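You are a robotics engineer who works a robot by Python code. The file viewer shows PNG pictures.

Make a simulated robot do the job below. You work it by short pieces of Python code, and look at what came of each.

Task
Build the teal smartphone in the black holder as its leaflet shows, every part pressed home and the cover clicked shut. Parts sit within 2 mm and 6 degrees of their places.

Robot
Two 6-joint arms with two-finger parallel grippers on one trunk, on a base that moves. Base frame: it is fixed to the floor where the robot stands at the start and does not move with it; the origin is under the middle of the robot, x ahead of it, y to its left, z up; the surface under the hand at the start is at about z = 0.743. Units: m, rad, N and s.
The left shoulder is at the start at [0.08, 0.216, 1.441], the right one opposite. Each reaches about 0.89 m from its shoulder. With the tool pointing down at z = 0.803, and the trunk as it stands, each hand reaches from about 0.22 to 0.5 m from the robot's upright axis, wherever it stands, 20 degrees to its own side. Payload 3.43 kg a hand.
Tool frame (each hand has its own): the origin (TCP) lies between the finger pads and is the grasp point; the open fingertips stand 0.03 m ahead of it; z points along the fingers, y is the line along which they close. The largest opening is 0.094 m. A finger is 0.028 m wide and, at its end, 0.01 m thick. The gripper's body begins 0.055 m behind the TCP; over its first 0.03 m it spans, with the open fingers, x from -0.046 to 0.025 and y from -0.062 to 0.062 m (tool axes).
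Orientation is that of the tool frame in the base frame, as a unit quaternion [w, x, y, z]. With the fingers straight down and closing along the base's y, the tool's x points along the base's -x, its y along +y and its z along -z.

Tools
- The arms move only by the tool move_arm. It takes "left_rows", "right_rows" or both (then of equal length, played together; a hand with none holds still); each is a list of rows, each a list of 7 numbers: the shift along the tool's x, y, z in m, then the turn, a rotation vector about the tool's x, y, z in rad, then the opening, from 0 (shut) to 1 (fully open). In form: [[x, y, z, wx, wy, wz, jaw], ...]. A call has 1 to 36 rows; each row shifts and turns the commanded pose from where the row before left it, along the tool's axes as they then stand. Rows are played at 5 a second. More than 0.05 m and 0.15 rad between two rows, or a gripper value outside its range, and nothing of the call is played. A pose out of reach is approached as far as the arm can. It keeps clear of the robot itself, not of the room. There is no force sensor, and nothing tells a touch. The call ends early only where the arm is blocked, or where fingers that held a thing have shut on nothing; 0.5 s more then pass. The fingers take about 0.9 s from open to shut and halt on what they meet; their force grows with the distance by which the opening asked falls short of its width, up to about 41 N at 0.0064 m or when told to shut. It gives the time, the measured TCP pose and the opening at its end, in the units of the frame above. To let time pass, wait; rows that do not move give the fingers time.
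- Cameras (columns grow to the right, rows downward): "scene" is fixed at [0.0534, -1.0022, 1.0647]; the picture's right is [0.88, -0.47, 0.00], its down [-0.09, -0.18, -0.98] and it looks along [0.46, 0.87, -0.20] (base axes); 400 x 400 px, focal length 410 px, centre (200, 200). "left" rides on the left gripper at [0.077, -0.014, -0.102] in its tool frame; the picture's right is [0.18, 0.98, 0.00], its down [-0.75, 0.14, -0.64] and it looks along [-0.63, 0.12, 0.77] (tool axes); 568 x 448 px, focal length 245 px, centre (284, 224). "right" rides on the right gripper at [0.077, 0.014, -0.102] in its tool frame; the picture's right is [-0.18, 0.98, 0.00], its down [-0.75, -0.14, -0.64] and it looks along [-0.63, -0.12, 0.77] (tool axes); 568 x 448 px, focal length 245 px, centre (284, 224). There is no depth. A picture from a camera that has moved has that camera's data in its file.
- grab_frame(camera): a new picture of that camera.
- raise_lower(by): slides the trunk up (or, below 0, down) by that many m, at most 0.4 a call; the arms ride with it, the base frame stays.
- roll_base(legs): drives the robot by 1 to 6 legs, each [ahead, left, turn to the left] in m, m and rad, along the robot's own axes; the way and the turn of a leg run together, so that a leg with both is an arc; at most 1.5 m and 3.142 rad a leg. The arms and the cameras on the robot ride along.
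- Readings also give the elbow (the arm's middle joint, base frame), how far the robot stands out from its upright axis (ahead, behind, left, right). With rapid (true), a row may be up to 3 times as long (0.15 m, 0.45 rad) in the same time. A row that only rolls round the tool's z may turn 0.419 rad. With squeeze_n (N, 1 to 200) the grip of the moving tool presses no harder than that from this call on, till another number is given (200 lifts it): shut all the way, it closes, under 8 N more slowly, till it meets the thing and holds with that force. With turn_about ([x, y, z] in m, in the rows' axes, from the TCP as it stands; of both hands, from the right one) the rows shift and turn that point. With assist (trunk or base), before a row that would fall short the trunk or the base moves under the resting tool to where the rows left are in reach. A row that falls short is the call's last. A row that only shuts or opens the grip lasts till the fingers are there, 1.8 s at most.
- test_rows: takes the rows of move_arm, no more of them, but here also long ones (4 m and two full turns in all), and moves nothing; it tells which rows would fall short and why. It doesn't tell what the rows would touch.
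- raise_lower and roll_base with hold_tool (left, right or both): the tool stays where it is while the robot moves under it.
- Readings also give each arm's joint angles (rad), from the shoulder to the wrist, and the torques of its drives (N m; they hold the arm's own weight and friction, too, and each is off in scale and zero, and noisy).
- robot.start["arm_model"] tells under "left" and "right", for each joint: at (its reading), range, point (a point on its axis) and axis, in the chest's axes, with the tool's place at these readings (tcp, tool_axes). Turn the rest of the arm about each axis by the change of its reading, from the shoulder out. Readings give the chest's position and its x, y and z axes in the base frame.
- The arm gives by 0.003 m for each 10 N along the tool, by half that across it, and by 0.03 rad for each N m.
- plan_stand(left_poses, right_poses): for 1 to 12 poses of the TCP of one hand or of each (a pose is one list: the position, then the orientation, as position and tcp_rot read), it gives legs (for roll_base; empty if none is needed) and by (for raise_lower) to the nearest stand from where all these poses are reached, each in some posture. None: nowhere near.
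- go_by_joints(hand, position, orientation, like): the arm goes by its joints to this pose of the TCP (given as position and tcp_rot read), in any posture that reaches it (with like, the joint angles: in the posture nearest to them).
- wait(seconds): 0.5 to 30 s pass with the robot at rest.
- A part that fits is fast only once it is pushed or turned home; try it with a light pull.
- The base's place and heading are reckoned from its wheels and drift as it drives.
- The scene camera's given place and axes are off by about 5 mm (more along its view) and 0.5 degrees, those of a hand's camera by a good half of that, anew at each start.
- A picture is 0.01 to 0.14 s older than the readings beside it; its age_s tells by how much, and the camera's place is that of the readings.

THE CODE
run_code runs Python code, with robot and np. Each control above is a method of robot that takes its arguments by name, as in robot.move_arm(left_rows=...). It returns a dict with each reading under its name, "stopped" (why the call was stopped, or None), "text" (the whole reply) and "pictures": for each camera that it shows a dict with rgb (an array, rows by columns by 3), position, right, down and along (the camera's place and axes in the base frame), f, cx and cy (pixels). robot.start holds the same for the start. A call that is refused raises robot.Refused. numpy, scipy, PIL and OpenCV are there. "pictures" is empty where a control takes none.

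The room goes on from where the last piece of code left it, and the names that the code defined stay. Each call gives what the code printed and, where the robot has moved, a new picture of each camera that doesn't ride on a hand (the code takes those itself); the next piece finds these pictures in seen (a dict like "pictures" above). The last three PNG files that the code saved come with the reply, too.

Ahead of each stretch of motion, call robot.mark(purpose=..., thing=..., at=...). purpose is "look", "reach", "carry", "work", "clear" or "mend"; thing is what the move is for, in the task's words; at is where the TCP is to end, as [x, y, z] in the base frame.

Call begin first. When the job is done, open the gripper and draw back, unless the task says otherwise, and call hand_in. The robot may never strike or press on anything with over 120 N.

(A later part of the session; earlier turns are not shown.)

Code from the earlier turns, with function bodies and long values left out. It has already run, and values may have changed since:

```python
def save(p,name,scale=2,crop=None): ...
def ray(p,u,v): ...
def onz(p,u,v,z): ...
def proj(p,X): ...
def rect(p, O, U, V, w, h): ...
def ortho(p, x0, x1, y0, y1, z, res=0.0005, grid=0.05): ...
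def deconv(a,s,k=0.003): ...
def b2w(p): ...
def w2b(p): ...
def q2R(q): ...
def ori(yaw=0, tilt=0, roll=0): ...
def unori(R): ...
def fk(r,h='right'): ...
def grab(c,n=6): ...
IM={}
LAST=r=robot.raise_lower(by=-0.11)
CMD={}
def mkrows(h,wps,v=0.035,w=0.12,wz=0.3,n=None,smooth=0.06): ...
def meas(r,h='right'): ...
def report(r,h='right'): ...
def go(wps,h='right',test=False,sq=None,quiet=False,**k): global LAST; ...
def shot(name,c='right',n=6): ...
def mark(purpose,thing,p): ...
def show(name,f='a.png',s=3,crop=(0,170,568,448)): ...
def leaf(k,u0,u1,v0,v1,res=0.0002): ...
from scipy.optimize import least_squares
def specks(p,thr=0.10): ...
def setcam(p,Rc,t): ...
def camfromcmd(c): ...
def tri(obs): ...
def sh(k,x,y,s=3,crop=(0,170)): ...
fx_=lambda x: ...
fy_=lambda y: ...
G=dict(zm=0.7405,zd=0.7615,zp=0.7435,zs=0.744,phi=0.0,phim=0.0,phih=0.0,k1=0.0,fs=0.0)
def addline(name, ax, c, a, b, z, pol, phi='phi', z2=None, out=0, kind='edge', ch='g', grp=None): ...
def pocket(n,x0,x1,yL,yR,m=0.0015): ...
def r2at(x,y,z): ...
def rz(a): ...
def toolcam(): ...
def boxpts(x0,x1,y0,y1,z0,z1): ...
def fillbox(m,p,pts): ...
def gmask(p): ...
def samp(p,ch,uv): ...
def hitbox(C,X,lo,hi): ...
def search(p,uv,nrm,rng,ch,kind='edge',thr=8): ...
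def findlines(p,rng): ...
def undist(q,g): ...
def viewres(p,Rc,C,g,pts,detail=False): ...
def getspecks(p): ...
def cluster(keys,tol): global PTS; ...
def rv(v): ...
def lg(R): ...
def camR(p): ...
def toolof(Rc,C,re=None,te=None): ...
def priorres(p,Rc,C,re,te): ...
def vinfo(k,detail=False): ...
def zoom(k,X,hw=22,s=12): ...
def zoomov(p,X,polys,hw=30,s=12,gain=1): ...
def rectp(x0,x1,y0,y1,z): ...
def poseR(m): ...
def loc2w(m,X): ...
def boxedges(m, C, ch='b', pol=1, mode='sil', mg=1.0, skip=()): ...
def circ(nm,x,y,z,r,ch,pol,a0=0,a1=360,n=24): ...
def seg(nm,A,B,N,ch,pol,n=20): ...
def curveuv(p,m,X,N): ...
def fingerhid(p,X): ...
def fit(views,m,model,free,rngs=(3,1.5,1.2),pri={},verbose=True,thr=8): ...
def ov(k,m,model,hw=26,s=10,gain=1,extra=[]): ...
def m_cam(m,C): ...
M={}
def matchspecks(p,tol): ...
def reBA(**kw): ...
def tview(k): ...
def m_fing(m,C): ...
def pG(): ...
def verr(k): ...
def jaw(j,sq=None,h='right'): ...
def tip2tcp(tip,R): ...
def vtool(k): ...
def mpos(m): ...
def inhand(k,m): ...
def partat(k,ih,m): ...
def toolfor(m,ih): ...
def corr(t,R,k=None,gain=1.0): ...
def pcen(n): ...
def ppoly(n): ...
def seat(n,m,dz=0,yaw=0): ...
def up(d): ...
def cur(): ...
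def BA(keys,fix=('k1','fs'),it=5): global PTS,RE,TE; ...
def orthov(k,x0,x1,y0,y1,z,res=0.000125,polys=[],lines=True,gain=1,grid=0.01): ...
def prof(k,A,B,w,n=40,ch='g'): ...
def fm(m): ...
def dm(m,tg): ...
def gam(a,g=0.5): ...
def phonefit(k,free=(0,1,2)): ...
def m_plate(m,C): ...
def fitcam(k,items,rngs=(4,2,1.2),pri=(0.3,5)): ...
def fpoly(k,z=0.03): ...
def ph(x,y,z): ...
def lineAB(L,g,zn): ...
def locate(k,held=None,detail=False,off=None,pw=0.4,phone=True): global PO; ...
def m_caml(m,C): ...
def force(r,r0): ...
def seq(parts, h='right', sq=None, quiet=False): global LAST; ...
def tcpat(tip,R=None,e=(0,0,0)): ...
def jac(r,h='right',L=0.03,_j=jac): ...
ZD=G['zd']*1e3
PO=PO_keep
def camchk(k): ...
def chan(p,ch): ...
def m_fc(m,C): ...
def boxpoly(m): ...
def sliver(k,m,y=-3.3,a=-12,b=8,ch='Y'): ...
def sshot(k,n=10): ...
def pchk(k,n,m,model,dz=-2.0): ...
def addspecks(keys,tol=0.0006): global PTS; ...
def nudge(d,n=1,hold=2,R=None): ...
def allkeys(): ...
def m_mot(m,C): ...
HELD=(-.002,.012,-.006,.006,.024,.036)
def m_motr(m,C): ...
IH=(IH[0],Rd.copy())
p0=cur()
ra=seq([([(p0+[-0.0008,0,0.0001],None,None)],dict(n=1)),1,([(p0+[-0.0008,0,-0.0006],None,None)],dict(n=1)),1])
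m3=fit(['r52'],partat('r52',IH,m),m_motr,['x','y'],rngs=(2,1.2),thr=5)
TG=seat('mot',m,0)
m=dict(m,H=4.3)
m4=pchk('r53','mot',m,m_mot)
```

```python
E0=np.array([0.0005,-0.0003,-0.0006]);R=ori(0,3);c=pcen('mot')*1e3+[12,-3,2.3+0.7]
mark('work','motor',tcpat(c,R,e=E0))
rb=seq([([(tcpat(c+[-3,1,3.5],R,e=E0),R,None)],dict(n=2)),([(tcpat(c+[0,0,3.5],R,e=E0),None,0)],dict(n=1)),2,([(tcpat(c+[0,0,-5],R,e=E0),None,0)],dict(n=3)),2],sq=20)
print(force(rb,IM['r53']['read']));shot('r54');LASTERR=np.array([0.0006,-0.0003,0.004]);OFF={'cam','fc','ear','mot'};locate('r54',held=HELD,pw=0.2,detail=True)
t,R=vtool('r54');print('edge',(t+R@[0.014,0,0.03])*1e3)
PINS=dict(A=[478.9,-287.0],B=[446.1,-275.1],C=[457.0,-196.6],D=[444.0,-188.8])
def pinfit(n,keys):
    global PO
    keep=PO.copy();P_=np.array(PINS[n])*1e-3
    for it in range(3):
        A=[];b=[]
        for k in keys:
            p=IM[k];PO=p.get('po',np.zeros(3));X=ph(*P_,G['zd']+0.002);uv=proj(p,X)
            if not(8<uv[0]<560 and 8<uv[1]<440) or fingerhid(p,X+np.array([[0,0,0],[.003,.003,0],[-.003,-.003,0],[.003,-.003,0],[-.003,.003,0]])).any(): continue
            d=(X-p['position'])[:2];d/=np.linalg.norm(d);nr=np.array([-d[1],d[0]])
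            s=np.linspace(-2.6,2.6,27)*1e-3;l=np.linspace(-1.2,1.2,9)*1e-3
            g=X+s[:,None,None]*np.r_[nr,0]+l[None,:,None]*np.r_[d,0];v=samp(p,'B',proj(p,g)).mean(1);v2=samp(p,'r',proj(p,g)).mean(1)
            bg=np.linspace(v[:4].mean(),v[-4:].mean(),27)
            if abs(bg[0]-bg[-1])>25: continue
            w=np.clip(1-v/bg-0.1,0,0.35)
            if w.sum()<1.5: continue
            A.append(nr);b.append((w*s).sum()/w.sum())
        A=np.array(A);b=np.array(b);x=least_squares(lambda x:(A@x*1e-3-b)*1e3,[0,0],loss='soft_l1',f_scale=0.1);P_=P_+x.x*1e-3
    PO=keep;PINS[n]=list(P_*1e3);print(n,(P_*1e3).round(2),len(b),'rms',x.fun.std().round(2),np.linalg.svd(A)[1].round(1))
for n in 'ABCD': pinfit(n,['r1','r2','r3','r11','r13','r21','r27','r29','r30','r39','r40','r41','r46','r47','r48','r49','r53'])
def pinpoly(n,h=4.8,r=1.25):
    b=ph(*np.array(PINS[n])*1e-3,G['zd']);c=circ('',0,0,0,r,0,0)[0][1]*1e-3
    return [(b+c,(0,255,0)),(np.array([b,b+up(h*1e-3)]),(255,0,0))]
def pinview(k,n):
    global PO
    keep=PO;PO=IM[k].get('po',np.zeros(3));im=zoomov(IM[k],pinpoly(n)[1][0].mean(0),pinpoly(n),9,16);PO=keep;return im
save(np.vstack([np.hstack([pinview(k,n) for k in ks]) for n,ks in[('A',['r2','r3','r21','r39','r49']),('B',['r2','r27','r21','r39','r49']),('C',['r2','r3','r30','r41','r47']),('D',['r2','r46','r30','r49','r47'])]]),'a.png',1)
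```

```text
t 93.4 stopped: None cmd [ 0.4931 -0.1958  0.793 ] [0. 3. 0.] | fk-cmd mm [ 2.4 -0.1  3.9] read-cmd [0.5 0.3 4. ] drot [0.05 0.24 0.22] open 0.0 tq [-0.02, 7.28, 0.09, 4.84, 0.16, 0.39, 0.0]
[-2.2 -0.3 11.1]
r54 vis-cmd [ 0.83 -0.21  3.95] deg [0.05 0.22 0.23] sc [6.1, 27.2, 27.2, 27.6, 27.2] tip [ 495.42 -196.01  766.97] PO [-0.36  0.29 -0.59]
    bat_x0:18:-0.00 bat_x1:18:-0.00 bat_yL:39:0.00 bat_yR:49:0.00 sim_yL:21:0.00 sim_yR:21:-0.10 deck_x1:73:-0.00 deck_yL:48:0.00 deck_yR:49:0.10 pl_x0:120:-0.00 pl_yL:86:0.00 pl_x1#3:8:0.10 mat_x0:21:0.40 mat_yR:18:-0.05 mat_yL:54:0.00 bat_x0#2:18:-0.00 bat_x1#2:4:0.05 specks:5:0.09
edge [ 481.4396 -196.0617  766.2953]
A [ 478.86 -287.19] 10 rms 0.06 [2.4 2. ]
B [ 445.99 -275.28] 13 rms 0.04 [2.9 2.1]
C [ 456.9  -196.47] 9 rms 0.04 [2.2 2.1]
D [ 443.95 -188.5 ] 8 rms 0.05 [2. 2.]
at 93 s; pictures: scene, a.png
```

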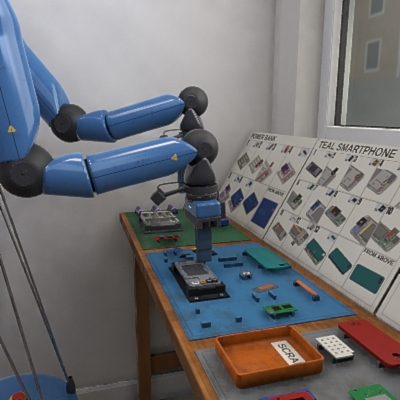

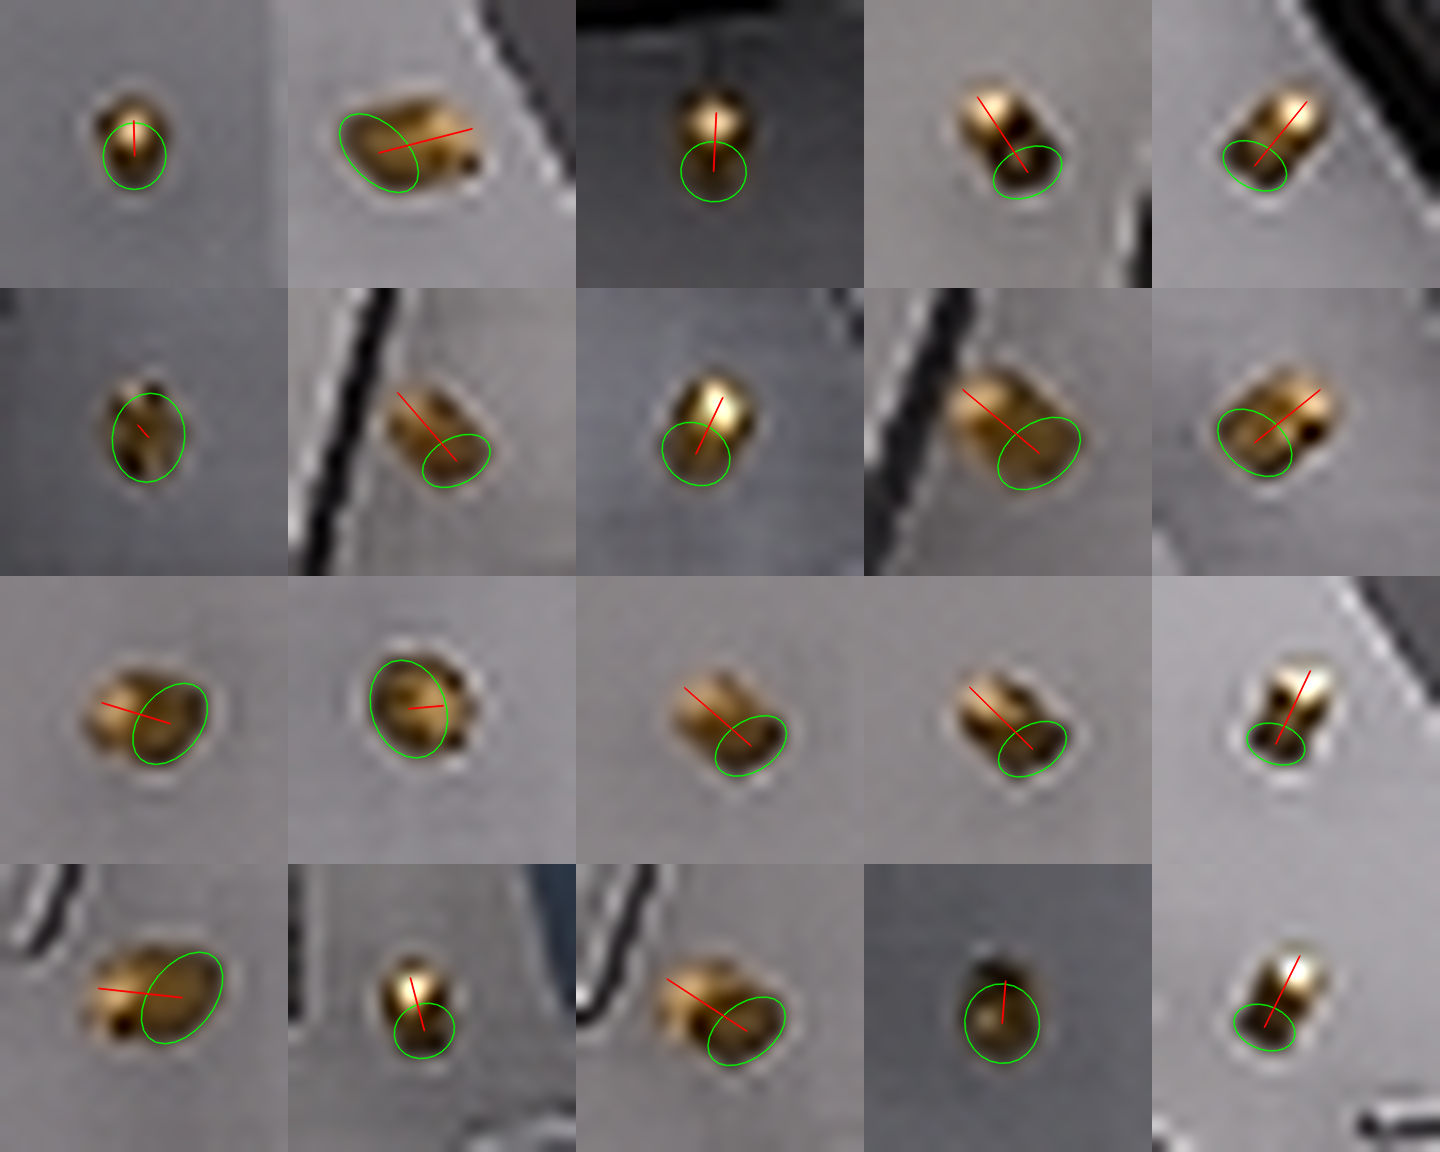

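```python
def rectc(nm,cx,cy,l,w,z,pol,ch='Y',mg=0.8,n=16):
    o=[]
    for s,t in((1,'+'),(-1,'-')):
        o+=seg(nm+'x'+t,[cx+s*l/2,cy-w/2+mg,z],[cx+s*l/2,cy+w/2-mg,z],[s,0,0],ch,pol,n)+seg(nm+'y'+t,[cx-l/2+mg,cy+s*w/2,z],[cx+l/2-mg,cy+s*w/2,z],[0,s,0],ch,pol,n)
    return o
def m_mb(m,C): return rectc('a',m['ax'],m['ay'],m['al'],m['aw'],m['H']+m['ah'],1)+rectc('b',m['bx'],m['by'],m['bl'],m['bw'],m['H']+m['ah'],1)+rectc('c',m['cx'],m['cy'],m['cl'],m['cw'],m['H']+m['ch'],-1)+rectc('g',m['gx'],m['gy'],m['gl'],m['gw'],m['H']+m['gh'],-1,mg=0.5,n=8)
m=dict(x=560.7,y=-408.9,z=752.2,yaw=0,L=51,W=28.5,H=1.2,ax=13.95,ay=0.75,al=15.9,aw=11.1,ah=0.3,bx=-5.9,by=-0.5,bl=13.8,bw=13,cx=-19.9,cy=-8.5,cl=8,cw=10.7,ch=0.8,gx=5,gy=11.4,gl=7.4,gw=3.5,gh=0.3)
R=ori(-90);g=np.array([m['x'],m['y'],753.5])
mark('reach','main board',tcpat(g-[0,0,1.6],R))
seq([([(cur()+up(0.016),None,0)],dict(n=2)),([(tcpat([505,-225,792],R),ori(-12),0.02),(tcpat(g+[-3,8,26],R),ori(-85),0.06),(tcpat(g+[0,0,5],R),R,0.06)],dict(v=0.03,w=0.14)),2])
shot('r55');locate('r55',detail=True)
M['mb']=m=fit(['r8','r9','r55'],m,m_mb,['yaw']+[a+b for a in 'abcg' for b in 'xylwh' if a+b!='bh'],rngs=(2,1.2))
show('r55');save(np.hstack([orthov(k,0.53,0.595,-0.43,-0.385,0.7532,0.00009,lines=False) for k in['r8','r9','r55']]),'b.png',1)
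```

```text
t 96.9 stopped: None cmd [ 0.5607 -0.4089  0.7885] [-90.  -0.   0.] | fk-cmd mm [-0.2  0.6 -0.5] read-cmd [ 0.5  0.8 -0.9] drot [-0.07 -0.09  0.25] open 0.0597 tq [-0.32, 16.37, 0.22, 8.65, -0.07, 0.03, -0.03]
r55 vis-cmd [ 0.78  0.77 -0.4 ] deg [-0.13  0.11  0.22] sc [13.0, 13.1, 2.8, 13.1, 13.1] tip [ 561.42 -408.2   758.1 ] PO [-0.36  0.29 -0.59]
    pl_yR:87:-0.00 pl_x1#2:9:-0.20 mat_x1:27:0.00 mat_x0:26:-0.00 mat_yR:50:-0.00 specks:8:0.15
{'x': 560.7, 'y': -408.9, 'z': 752.2, 'yaw': 0.33, 'L': 51.0, 'W': 28.5, 'H': 1.2, 'ax': 13.89, 'ay': 0.91, 'al': 15.91, 'aw': 11.18, 'ah': 0.77, 'bx': -5.99, 'by': -0.08, 'bl': 13.95, 'bw': 13.18, 'cx': -19.96, 'cy': -7.69, 'cl': 7.94, 'cw': 10.39, 'ch': 1.49, 'gx': 4.99, 'gy': 11.36, 'gl': 7.27, 'gw': 3.17, 'gh': 0.39}
    ax+:16:-0.01 ay+:16:-0.10 ax-:16:0.00 ay-:16:-0.09 bx+:16:0.16 by+:6:-0.23 by-:7:-0.08 gx+:8:0.09 gy+:7:0.08 gx-:8:-0.16 gy-:8:-0.04
    ax+:16:0.08 ay+:16:0.01 ax-:16:0.01 ay-:16:0.00 bx+:16:-0.10 by+:16:-0.01 bx-:16:0.01 by-:16:-0.00 cx+:16:-0.10 cy+:16:-0.01 cx-:16:-0.04 cy-:16:0.00 gx+:8:0.03 gy+:8:-0.10 gx-:8:0.11 gy-:8:-0.05
    ax+:16:-0.11 ay+:16:0.01 ax-:16:-0.10 ay-:16:0.00 bx+:16:-0.14 by+:16:-0.01 bx-:16:0.09 by-:16:0.10 cx+:16:0.06 cy+:16:-0.06 cx-:16:0.09 cy-:16:0.00 gx+:8:-0.15 gy+:8:0.05 gx-:8:-0.01 gy-:8:0.10
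at 97 s; pictures: scene, a.png, b.png
```

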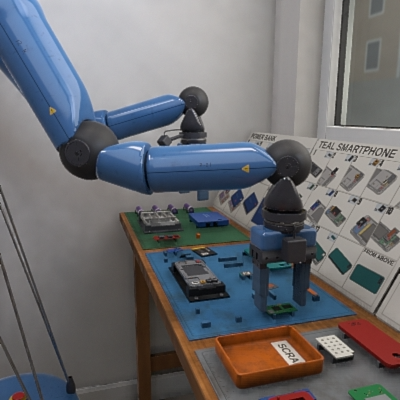

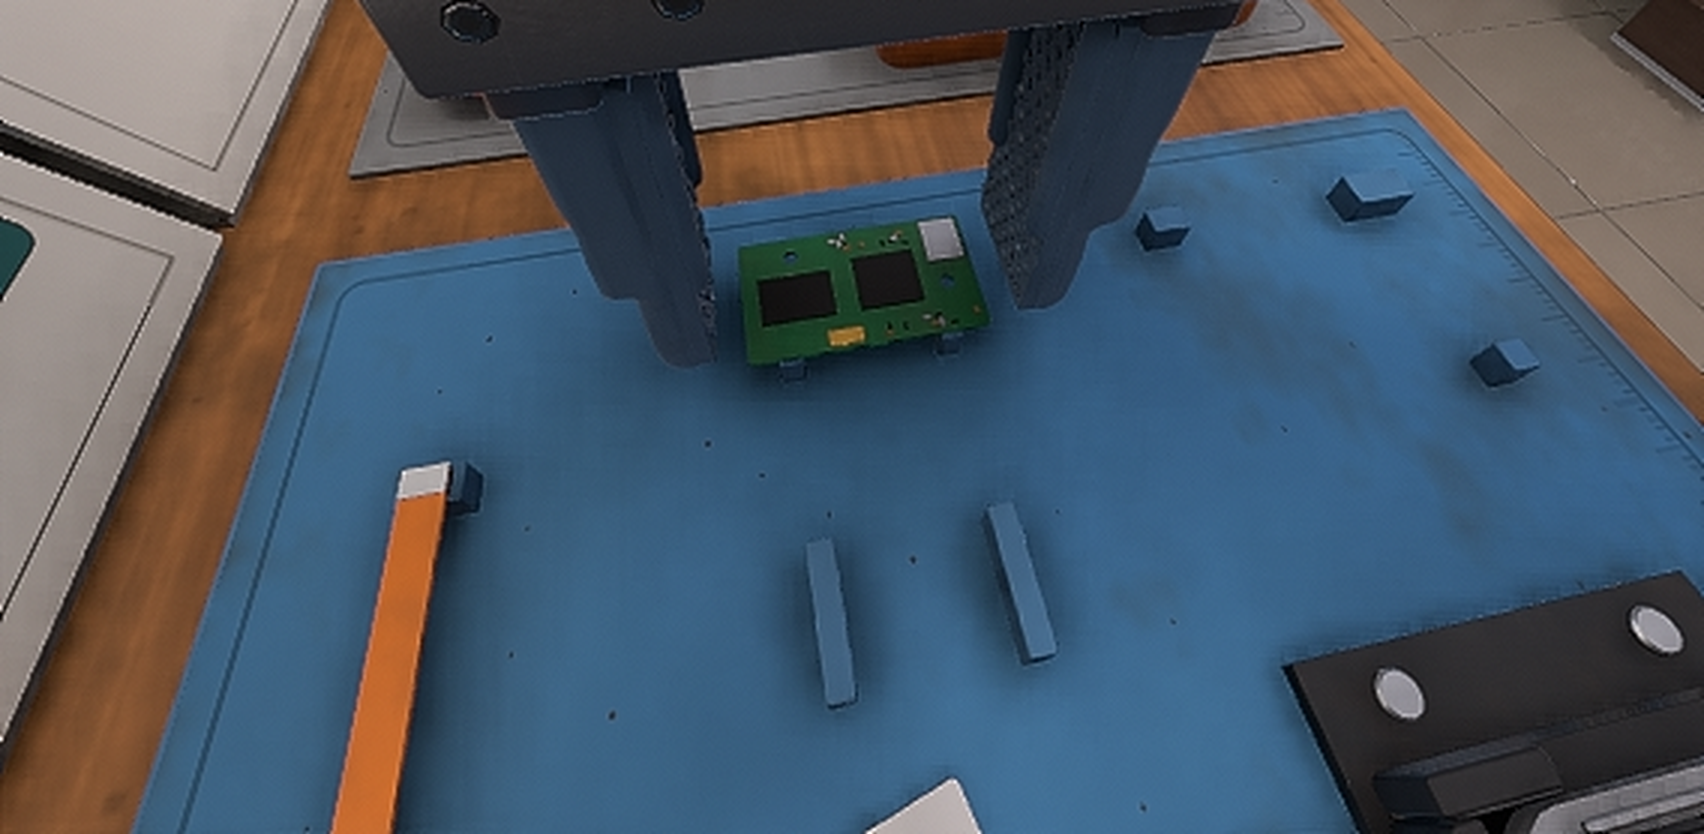

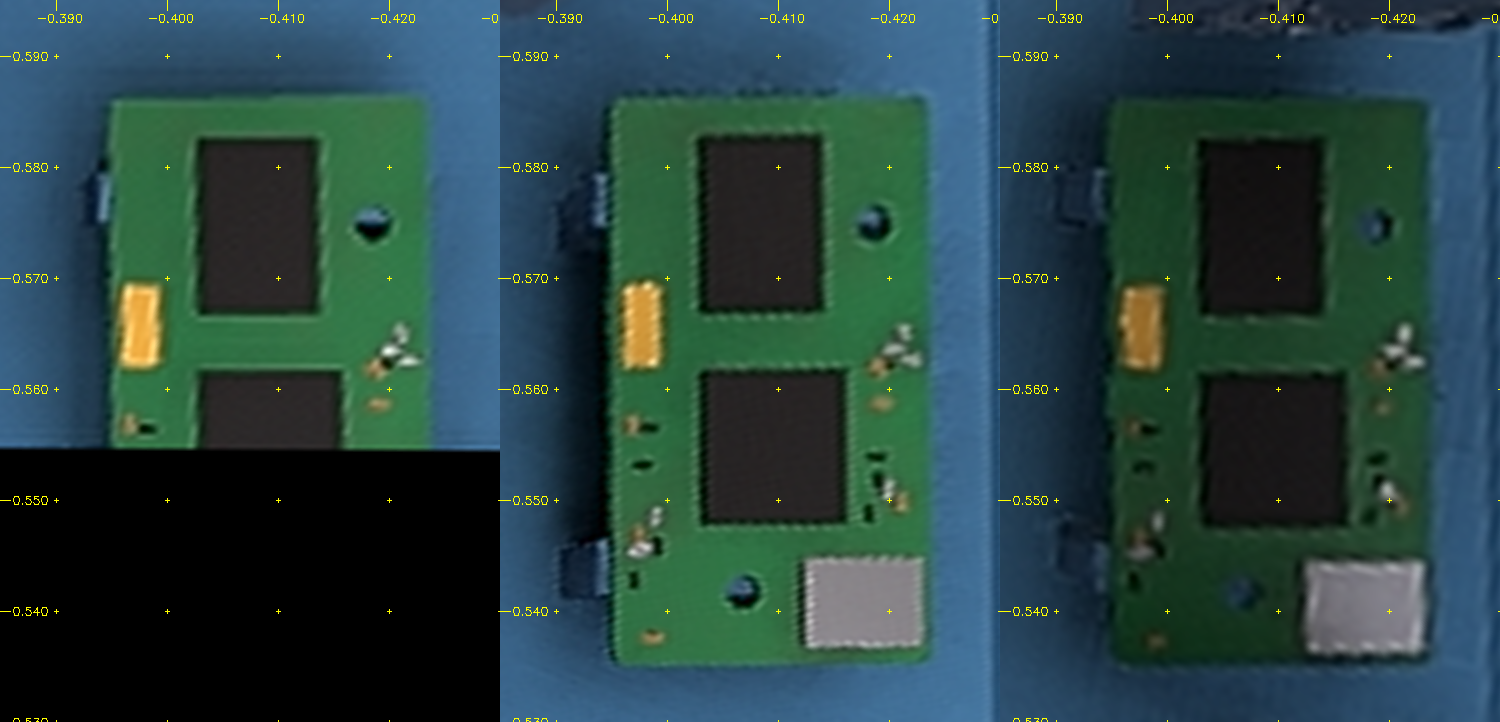

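```python
m['holes']=None;del m['holes']
HOLES={'mb':np.array([[14.10,-9.58],[-18.89,2.41]])}
def pinseat(n,pins,m,dz):
    Pw=np.array([ph(*np.array(PINS[q])*1e-3,G['zd'])*1e3 for q in pins]);h=HOLES[n]
    a=np.arctan2(*(Pw[0]-Pw[1])[1::-1])-np.arctan2(*(h[0]-h[1])[::-1]);c=Pw.mean(0)-rz(a)@np.r_[h.mean(0),0]
    return dict(m,x=c[0],y=c[1],z=c[2]+dz,yaw=np.degrees(a),rx=0,ry=0)
Y0=-0.0003
def gripat(m,loc,R,k):
    e,dR=verr(k); return tcpat(loc2w(m,loc)*1e3,R,e)-R@[0,Y0,0]
R=ori(-90+m['yaw']-0.2)
seq([([(gripat(m,[0,0.8,-0.5],R,'r55'),R,0.056)],dict(n=2)),1])
jaw(0,sq=7);shot('r56');HELD=(-.016,.016,-.027,.027,.026,.032);locate('r56',held=HELD)
m2=fit(['r56'],m,m_mb,['x','y','yaw'],rngs=(2,1.2),thr=5,verbose=False);print(dm(m2,m));IH=inhand('r56',m2)
print(dm(fit(['r56'],m2,m_mb,['x','y','z','yaw'],rngs=(1.2,),thr=5,verbose=False),m))
TG=pinseat('mb','AB',m,0);print(fm(TG));t,R=toolfor(dict(TG,z=TG['z']+6.3),IH);t=t-[0.0004,0.0001,-0.0002]
mark('carry','main board',t-up(0.004))
seq([([(cur()+up(0.010),None,None),(cur()+[-0.012,0.02,0.028],None,None),(t+up(0.010),R,None)],dict(v=0.025)),([(t,R,None)],dict(n=3)),3])
shot('r57');locate('r57',held=HELD,off={'sim'},detail=True);TG=pinseat('mb','AB',m,0);m3=fit(['r57'],partat('r57',IH,m),m_mb,['x','y','yaw'],rngs=(2,1.2),thr=5,verbose=False);inhand('r57',m3);print(dm(m3,TG))
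save(np.hstack([gam(ov(k,mm,m_mb,50,8,extra=pinpoly('A')+pinpoly('B')),0.7) for k,mm in[('r56',m2),('r57',m3)]]),'a.png',1)
```

```text
t 97.6 stopped: None cmd [ 0.5603 -0.4088  0.7821] [-89.9  -0.    0. ] | fk-cmd mm [ 0.7  1.2 -0.2] read-cmd [ 1.   0.8 -1.4] drot [-0.16 -0.02  0.13] open 0.0561 tq [0.18, 16.39, 0.05, 8.7, 0.02, 0.1, -0.01]
t 98.9 stopped: None cmd [ 0.5603 -0.4088  0.7821] [-89.9  -0.    0. ] | fk-cmd mm [ 1.   1.  -0.8] read-cmd [ 1.4  0.5 -1.9] drot [-0.16 -0.02  0.13] open 0.0508 tq [0.08, 16.93, 0.15, 8.58, 0.03, 0.01, 0.0]
r56 vis-cmd [ 1.19  0.72 -1.03] deg [-0.18  0.19  0.15] sc [13.1, 12.9, 13.0, 13.0, 13.0] tip [ 561.37 -408.17  751.06] PO [-0.36  0.29 -0.59]
OFF x=0.49 y=-0.33 z=0.00 yaw=-0.30 ry=0.00 rx=0.00
inhand mm [-1.06 -0.18 28.87] ypr [89.75 -0.19  0.18]
OFF x=0.49 y=-0.34 z=-0.01 yaw=-0.31 ry=0.00 rx=0.00
x=464.63 y=-277.37 z=764.43 yaw=0.38 ry=0.00 rx=0.00
t 102.0 stopped: None cmd [ 0.4645 -0.2763  0.7998] [-89.4   0.2  -0.2] | fk-cmd mm [ 1.   0.3 -0.2] read-cmd [ 0.7  0.6 -1.4] drot [-0.06 -0.29  0.11] open 0.0507 tq [0.07, 9.65, 0.14, 8.59, 0.02, 0.01, 0.01]
r57 vis-cmd [ 1.    0.2  -0.45] deg [-0.21 -0.08  0.17] sc [20.7, 20.9, 20.9, 20.9, 20.9] tip [ 465.44 -276.32  769.35] PO [-0.29  0.31 -0.02]
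    bat_yL:42:-0.00 deck_x0:84:-0.00 deck_x1:73:0.00 deck_yR:49:-0.10 mat_x1:20:0.05 mat_x0:26:-0.00 specks:14:0.11
inhand mm [-1.07 -0.18 28.87] ypr [89.71 -0.19  0.18]
OFF x=0.57 y=-0.03 z=6.06 yaw=0.10 ry=-0.08 rx=-0.21
at 102 s; pictures: scene, a.png
```

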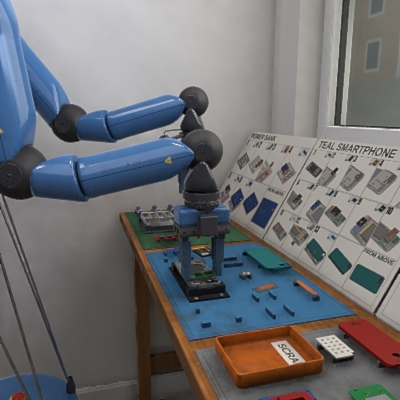

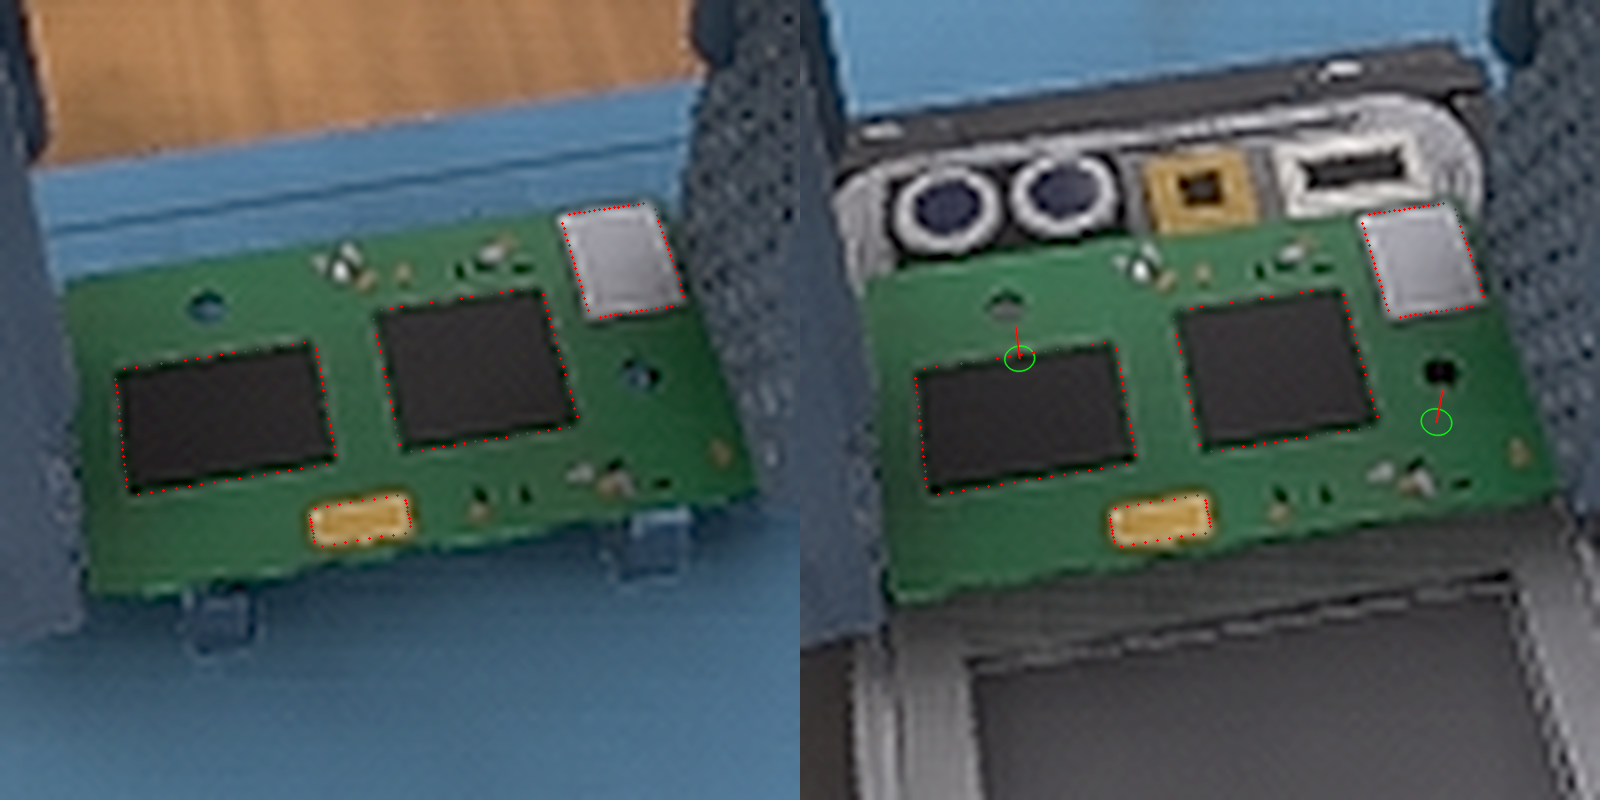

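```python
p0=cur();ra=seq([([(p0+[-0.00055,0,-0.0005],None,None)],dict(n=1)),([(p0+[-0.00055,0,-0.0028],None,None)],dict(n=3)),1]);print(force(ra,IM['r57']['read']))
shot('r58');locate('r58',held=HELD,off={'sim'});TG=pinseat('mb','AB',m,0);m3=fit(['r58'],partat('r58',IH,m),m_mb,['x','y','yaw'],rngs=(2,1.2),thr=5,verbose=False);inhand('r58',m3);print(dm(m3,TG))
save(gam(ov('r58',m3,m_mb,50,10),0.7),'a.png',1)
```

```text
t 103.1 stopped: None cmd [ 0.4639 -0.2763  0.797 ] [-89.4   0.2  -0.2] | fk-cmd mm [-0.3 -0.4 -1. ] read-cmd [ 0.9 -0.4 -2.1] drot [-0.06 -0.29  0.11] open 0.0507 tq [0.08, 8.95, 0.15, 8.09, -0.03, 0.19, 0.02]
[-0.6  0.3  2.4]
r58 vis-cmd [ 0.66 -0.5  -0.54] deg [-0.22 -0.09  0.13] sc [20.4, 20.4, 20.4, 20.4, 20.4] tip [ 464.56 -277.03  766.45] PO [-0.29  0.11  0.77]
inhand mm [-1.12 -0.17 28.87] ypr [89.9  -0.19  0.18]
OFF x=-0.33 y=-0.58 z=3.17 yaw=0.20 ry=-0.09 rx=-0.22
at 103 s; pictures: scene, a.png
```

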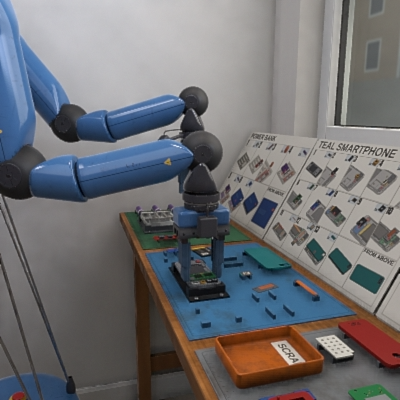

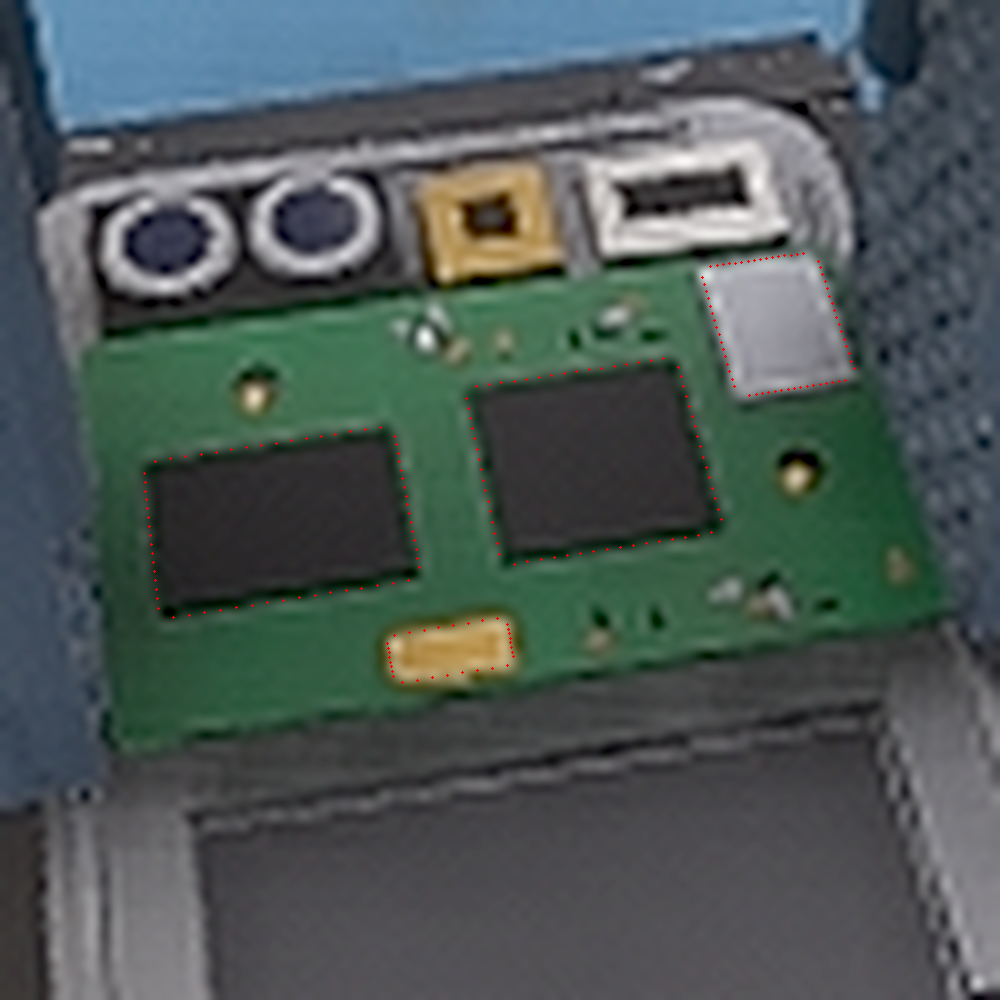

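```python
seq([([(cur()+[0,0.0003,0.0002],None,0.056)],dict(n=1)),3],sq=20)
shot('r59');locate('r59',held=HELD,off={'sim'});TG=pinseat('mb','AB',m,0)
m4=fit(['r59'],TG,m_mb,['x','y','yaw'],rngs=(3,2,1.2),thr=5,verbose=False);print(dm(m4,TG))
m5=fit(['r59'],m4,m_mb,['x','y','z','yaw','rx','ry'],rngs=(1.2,),thr=5,verbose=False);print(dm(m5,TG))
save(gam(ov('r59',m4,m_mb,50,10),0.7),'a.png',1)
```

```text
t 104.5 stopped: None cmd [ 0.4639 -0.276   0.7972] [-89.4   0.2  -0.2] | fk-cmd mm [ 0.2  0.3 -1.6] read-cmd [ 2.8  0.  -2.1] drot [-0.06 -0.29  0.11] open 0.0559 tq [0.09, 9.24, 0.13, 8.43, 0.01, 0.0, 0.01]
r59 vis-cmd [ 1.15  0.05 -1.06] deg [-0.22 -0.07  0.16] sc [20.6, 20.6, 20.6, 20.6, 20.7] tip [ 465.03 -276.18  766.13] PO [-0.08  0.29  1.79]
OFF x=-0.09 y=0.14 z=0.00 yaw=0.44 ry=0.00 rx=0.00
OFF x=-0.06 y=0.21 z=0.15 yaw=0.57 ry=-0.38 rx=-0.54
at 105 s; pictures: scene, a.png
```

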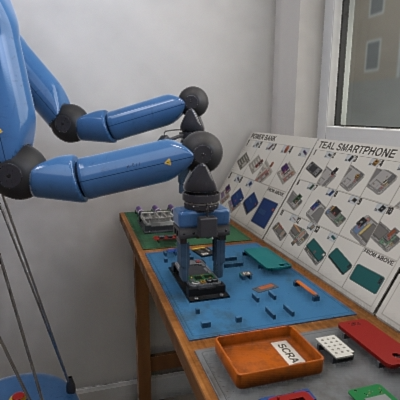

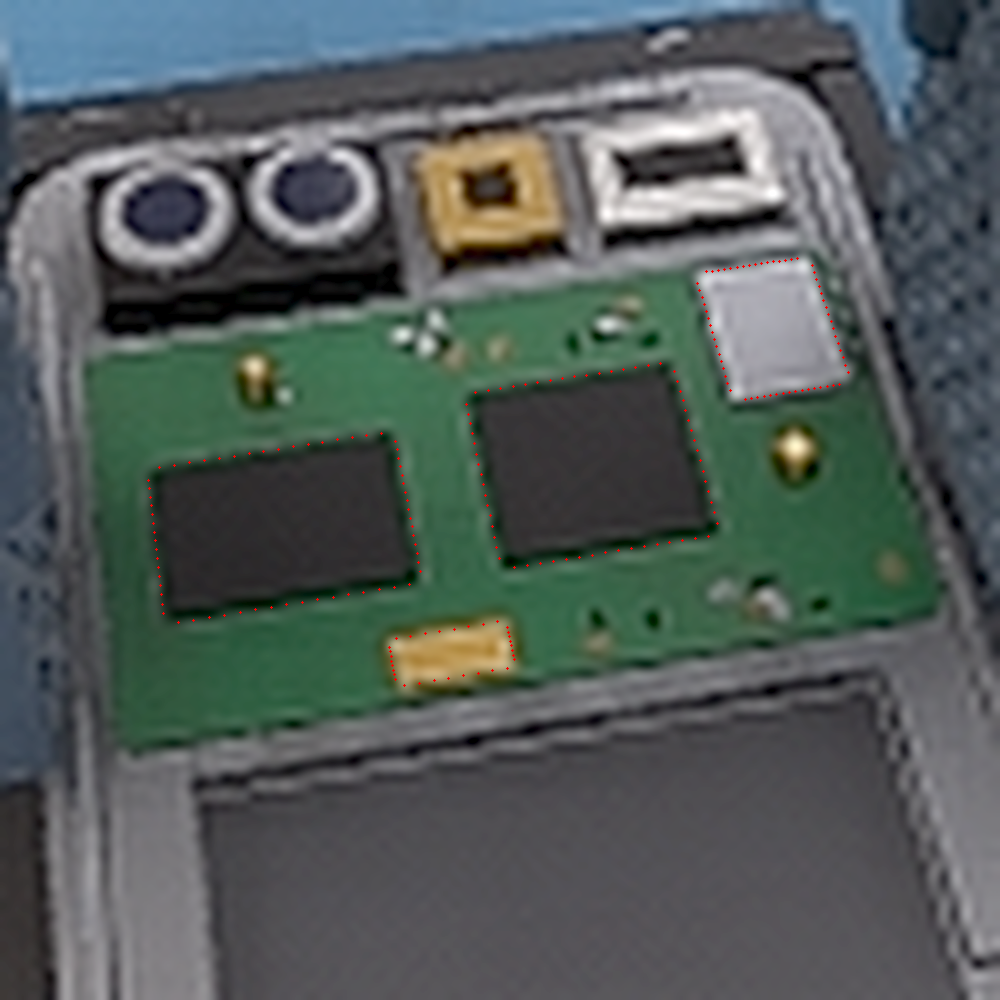

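```python
M['mb_placed']=m4
def press(thing,c,R,E0,k,depth=5.0,clear=3.5,via=None,hold=2,wait=2):
    c=np.array(c,float);mark('work',thing,tcpat(c,R,e=E0));r0=LAST
    via=c+[0,0,clear] if via is None else via
    rb=seq([([(tcpat(via,R,e=E0),R,None)],dict(n=2)),([(tcpat(c+[0,0,clear],R,e=E0)+up(0.0001),None,0)],dict(n=1)),wait,([(tcpat(c+[0,0,-depth],R,e=E0),None,0)],dict(v=0.003,n=int(np.ceil((clear+depth)/3)))),hold],sq=20)
    print('force',force(rb,r0));shot(k);globals()['LASTERR']=np.array(E0)+up(depth*1e-3);locate(k,held=HELD,pw=0.2,detail=True)
OFF={'cam','fc','ear','mot','sim'}
press('main board',[463,-276,ZD+2],CMD['right']['R'],np.array([0.001,0,-0.0008]),'r60',clear=5,wait=3)
ks=['r1','r3','r46','r47','r49','r30']
save(np.vstack([np.hstack([orthov(k,0.432,0.486,-0.097,-0.052,0.7534,0.00009,lines=False) for k in kk]) for kk in(ks[:3],ks[3:])]),'b.png',1)
```

```text
t 109.6 stopped: None cmd [ 0.4621 -0.2759  0.7922] [-89.4   0.2  -0.2] | fk-cmd mm [ 1.2 -0.3  3.9] read-cmd [0.1 0.9 2.8] drot [ 0.03 -0.37  0.11] open 0.0002 tq [0.67, 5.59, 0.08, 3.74, -0.47, 0.42, 0.01]
force [-1.5  2.4 15.1]
r60 vis-cmd [0.36 0.4  4.63] deg [-0.13 -0.2   0.16] sc [20.5, 20.5, 20.5, 20.5, 20.5] tip [ 462.47 -275.67  766.86] PO [-0.06  0.29  2.72]
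    bat_yL:42:-0.00 deck_x0:82:-0.00 deck_x1:120:0.00 mat_x1:17:0.00 mat_x0:38:-0.00 specks:14:0.08
at 110 s; pictures: scene, b.png
```

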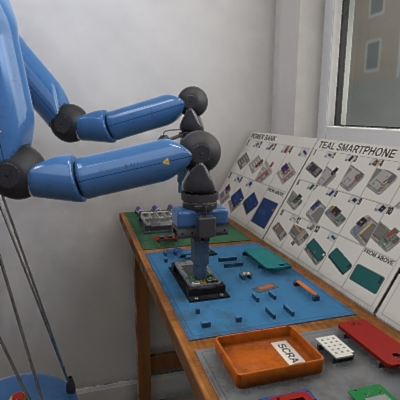

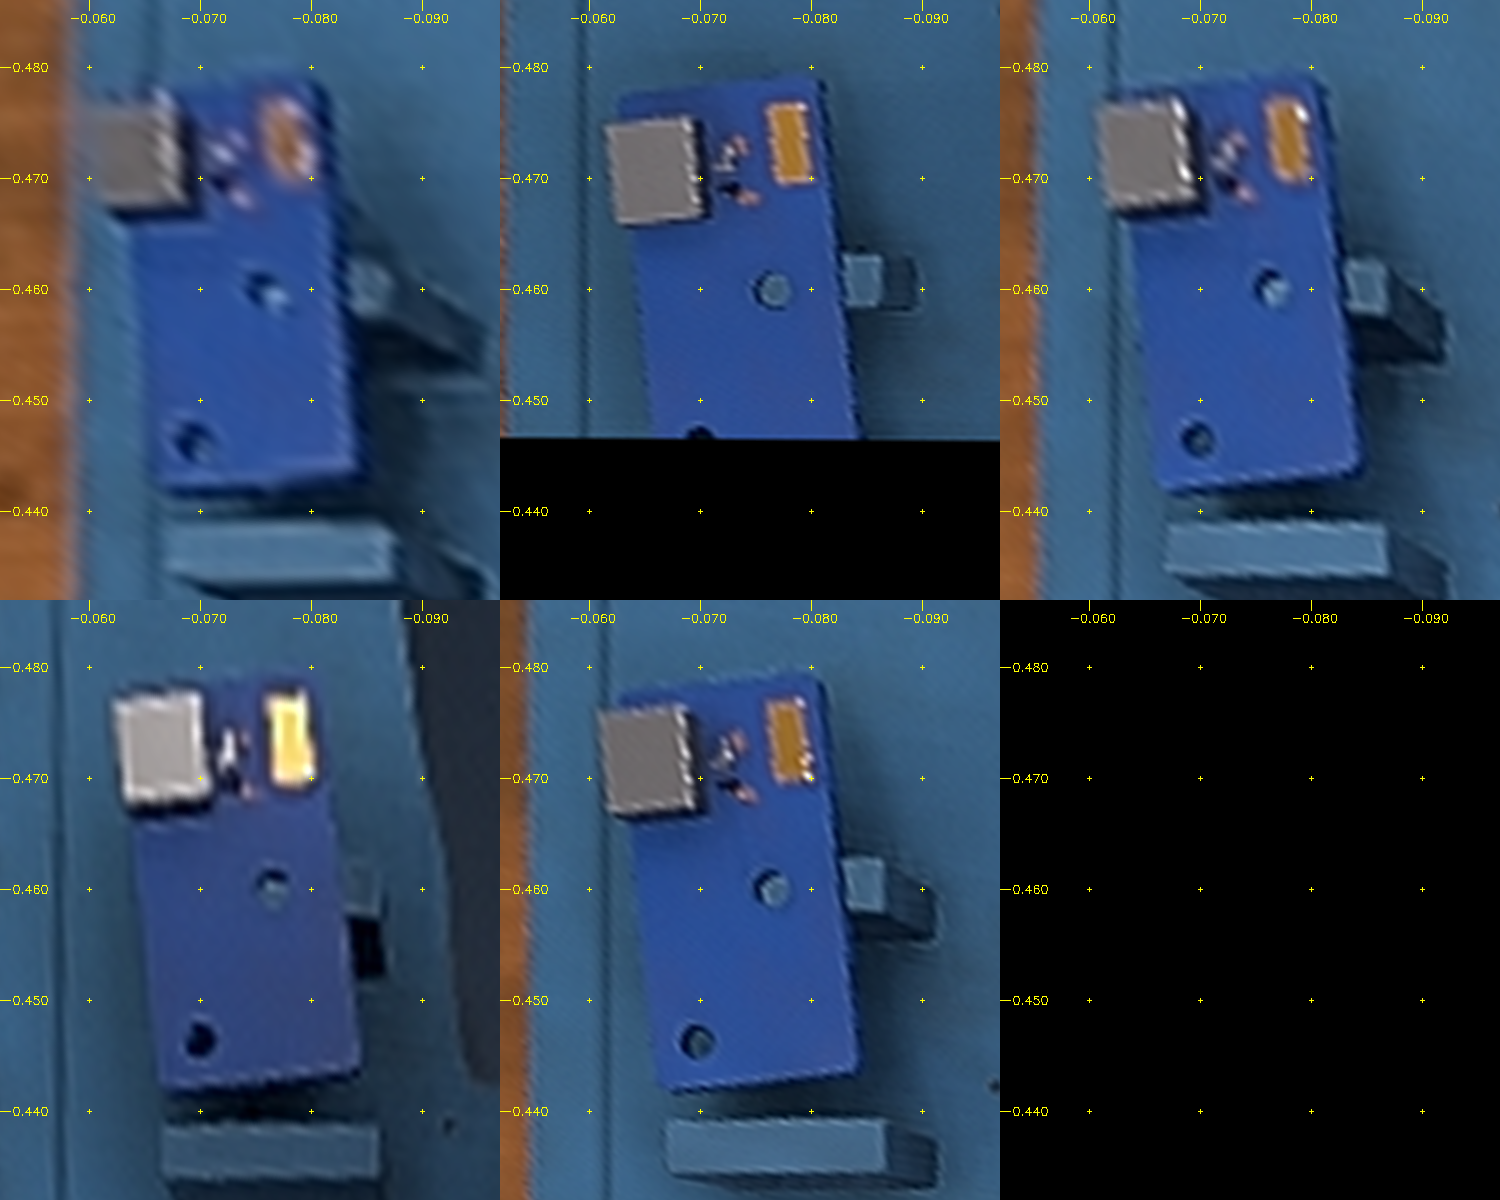

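```python
def m_sb(m,C): return rectc('u',m['ux'],m['uy'],m['ul'],m['uw'],m['H']+m['uh'],-1)+rectc('g',m['gx'],m['gy'],m['gl'],m['gw'],m['H']+m['gh'],-1,mg=0.5,n=10)
def m_sbe(m,C): return boxedges(m,C,ch='Y',pol=1,mode='sil')
m=dict(x=460.7,y=-73.6,z=752.4,yaw=6,L=35.6,W=17.8,H=1.2,ux=10.6,uy=5.3,ul=9,uw=7.5,uh=2.5,gx=11.9,gy=-6,gl=7.3,gw=3.2,gh=0.4)
m=fit(['r3','r46','r47','r49','r53'],m,m_sbe,['x','y','z','yaw','L','W'],rngs=(1.5,1.2),thr=6)
M['sb']=m=fit(['r3','r46','r47','r49','r53'],m,m_sb,[a+b for a in 'ug' for b in 'xylwh'],rngs=(2,1.2))
def seq2(rparts,lparts,sq=None):
    global LAST
    R_={}
    for h,parts in(('right',rparts),('left',lparts)):
        rows=[]
        for pt in parts:
            if isinstance(pt,int): rows+=[[0.]*6+[float(np.clip(CMD[h]['j']/0.094,0,1))]]*pt; continue
            rr,CMD[h]=mkrows(h,pt[0],**pt[1]);rows+=rr
        R_[h]=rows
    n=max(map(len,R_.values()));assert n<=36
    for h in R_: R_[h]+=[[0.]*6+[float(np.clip(CMD[h]['j']/0.094,0,1))]]*(n-len(R_[h]))
    LAST=r=robot.move_arm(right_rows=R_['right'],left_rows=R_['left']);report(r);report(r,'left')
    if r['stopped']: print(r['text']); raise RuntimeError('stopped')
    return r
R=ori(m['yaw']);g=loc2w(m,[0,0,1.2])*1e3
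mark('reach','blue board',tcpat(g-[0,0,1.2],R))
seq2([([(cur()+up(0.016),None,0)],dict(n=2)),([(tcpat([462,-255,792],R),ori(-68),0.01),(tcpat(g+[0,-12,30],R),R,0.026),(tcpat(g+[0,0,7],R),R,0.026)],dict(v=0.025,w=0.135)),3],[([(CMD['left']['p']+[-0.01,0.17,0.02],None,None)],dict(v=0.03))])
shot('r61');locate('r61',detail=True)
m1=fit(['r61'],m,m_sb,['x','y'],rngs=(2,1.2),verbose=False);print(dm(m1,m))
show('r61');save(np.hstack([orthov(k,0.432,0.486,-0.097,-0.052,(m['z']+1.2)/1e3,0.00009,lines=False,polys=boxpoly(m)[:1]) for k in['r49','r53','r61']]),'b.png',1)
```

```text
{'x': 460.31, 'y': -73.63, 'z': 752.59, 'yaw': 5.98, 'L': 36.51, 'W': 18.21, 'H': 1.2, 'ux': 10.6, 'uy': 5.3, 'ul': 9.0, 'uw': 7.5, 'uh': 2.5, 'gx': 11.9, 'gy': -6.0, 'gl': 7.3, 'gw': 3.2, 'gh': 0.4}
    x1:11:-0.06 yL:12:0.55 yR:19:0.24
    x1:24:0.06 x0:22:0.07 yL:8:-0.02 yR:18:0.07
    x1:23:0.07 x0:22:0.08 yL:5:-0.90 yR:12:-0.36
    x1:24:0.01 x0:23:-0.09 yL:8:-0.20 yR:18:-0.07
    x1:24:-0.02 x0:23:-0.03 yL:8:0.09 yR:17:-0.17
{'x': 460.31, 'y': -73.63, 'z': 752.59, 'yaw': 5.98, 'L': 36.51, 'W': 18.21, 'H': 1.2, 'ux': 10.71, 'uy': 5.22, 'ul': 9.06, 'uw': 7.55, 'uh': 2.48, 'gx': 12.25, 'gy': -5.91, 'gl': 7.31, 'gw': 3.3, 'gh': 0.05}
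    ux+:16:-0.13 uy+:16:0.00 ux-:16:-0.11 uy-:16:0.01 gx+:10:-0.10 gy+:10:-0.05 gx-:10:-0.13 gy-:10:-0.08
    ux+:16:-0.02 uy+:16:0.10 ux-:16:0.10 uy-:16:0.21 gx+:10:0.18 gy+:10:-0.01 gx-:10:-0.00 gy-:10:-0.07
    ux+:16:-0.02 uy+:16:-0.19 ux-:16:0.20 uy-:16:-0.10 gx+:10:0.13 gy+:10:0.06 gx-:10:0.30 gy-:10:0.06
    ux+:15:0.17 uy+:16:0.00 ux-:16:-0.05 uy-:16:-0.09 gx+:10:-0.01 gy+:10:-0.01 gx-:10:-0.16 gy-:10:0.08
    ux+:16:0.07 uy+:16:0.00 ux-:16:-0.00 uy-:16:-0.04 gx+:9:0.09 gy+:10:0.04 gx-:10:0.09 gy-:10:0.08
t 113.9 stopped: None cmd [ 0.4603 -0.0736  0.7908] [ 6. -0.  0.] | fk-cmd mm [-0.1 -0.  -0.8] read-cmd [ 1.5 -0.3 -1.4] drot [ 0.02 -0.11 -0.01] open 0.0264 tq [0.12, 9.7, 0.17, 8.08, 0.03, 0.09, 0.03]
t 113.9 stopped: None cmd [0.5209 0.1893 0.9104] [11.7 -0.   0. ] | fk-cmd mm [-0.1 -0.2  0.7] read-cmd [-0.1 -0.5 -0.4] drot [0. 0. 0.] open 0.094 tq [1.56, 14.16, 0.37, 6.49, 0.12, -0.15, 0.04]
r61 vis-cmd [ 0.59 -0.3  -0.9 ] deg [-0.14 -0.1   0.04] sc [17.6, 17.6, 6.7, 17.6, 17.7] tip [460.96 -74.   759.88] PO [-0.18  0.38  2.32]
    bat_x1:18:-0.00 bat_yL:42:0.00 bat_yR:24:0.00 deck_x1:105:-0.10 pl_x0:60:-0.00 pl_yL:87:0.10 pl_x1#3:9:-0.10 mat_x0:37:-0.00 mat_yL:14:-0.10 bat_x0#2:18:-0.00 bat_x1#2:11:-0.00 specks:3:0.22
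OFF x=-0.24 y=0.11 z=0.00 yaw=0.00 ry=0.00 rx=0.00
at 114 s; pictures: scene, a.png, b.png
```

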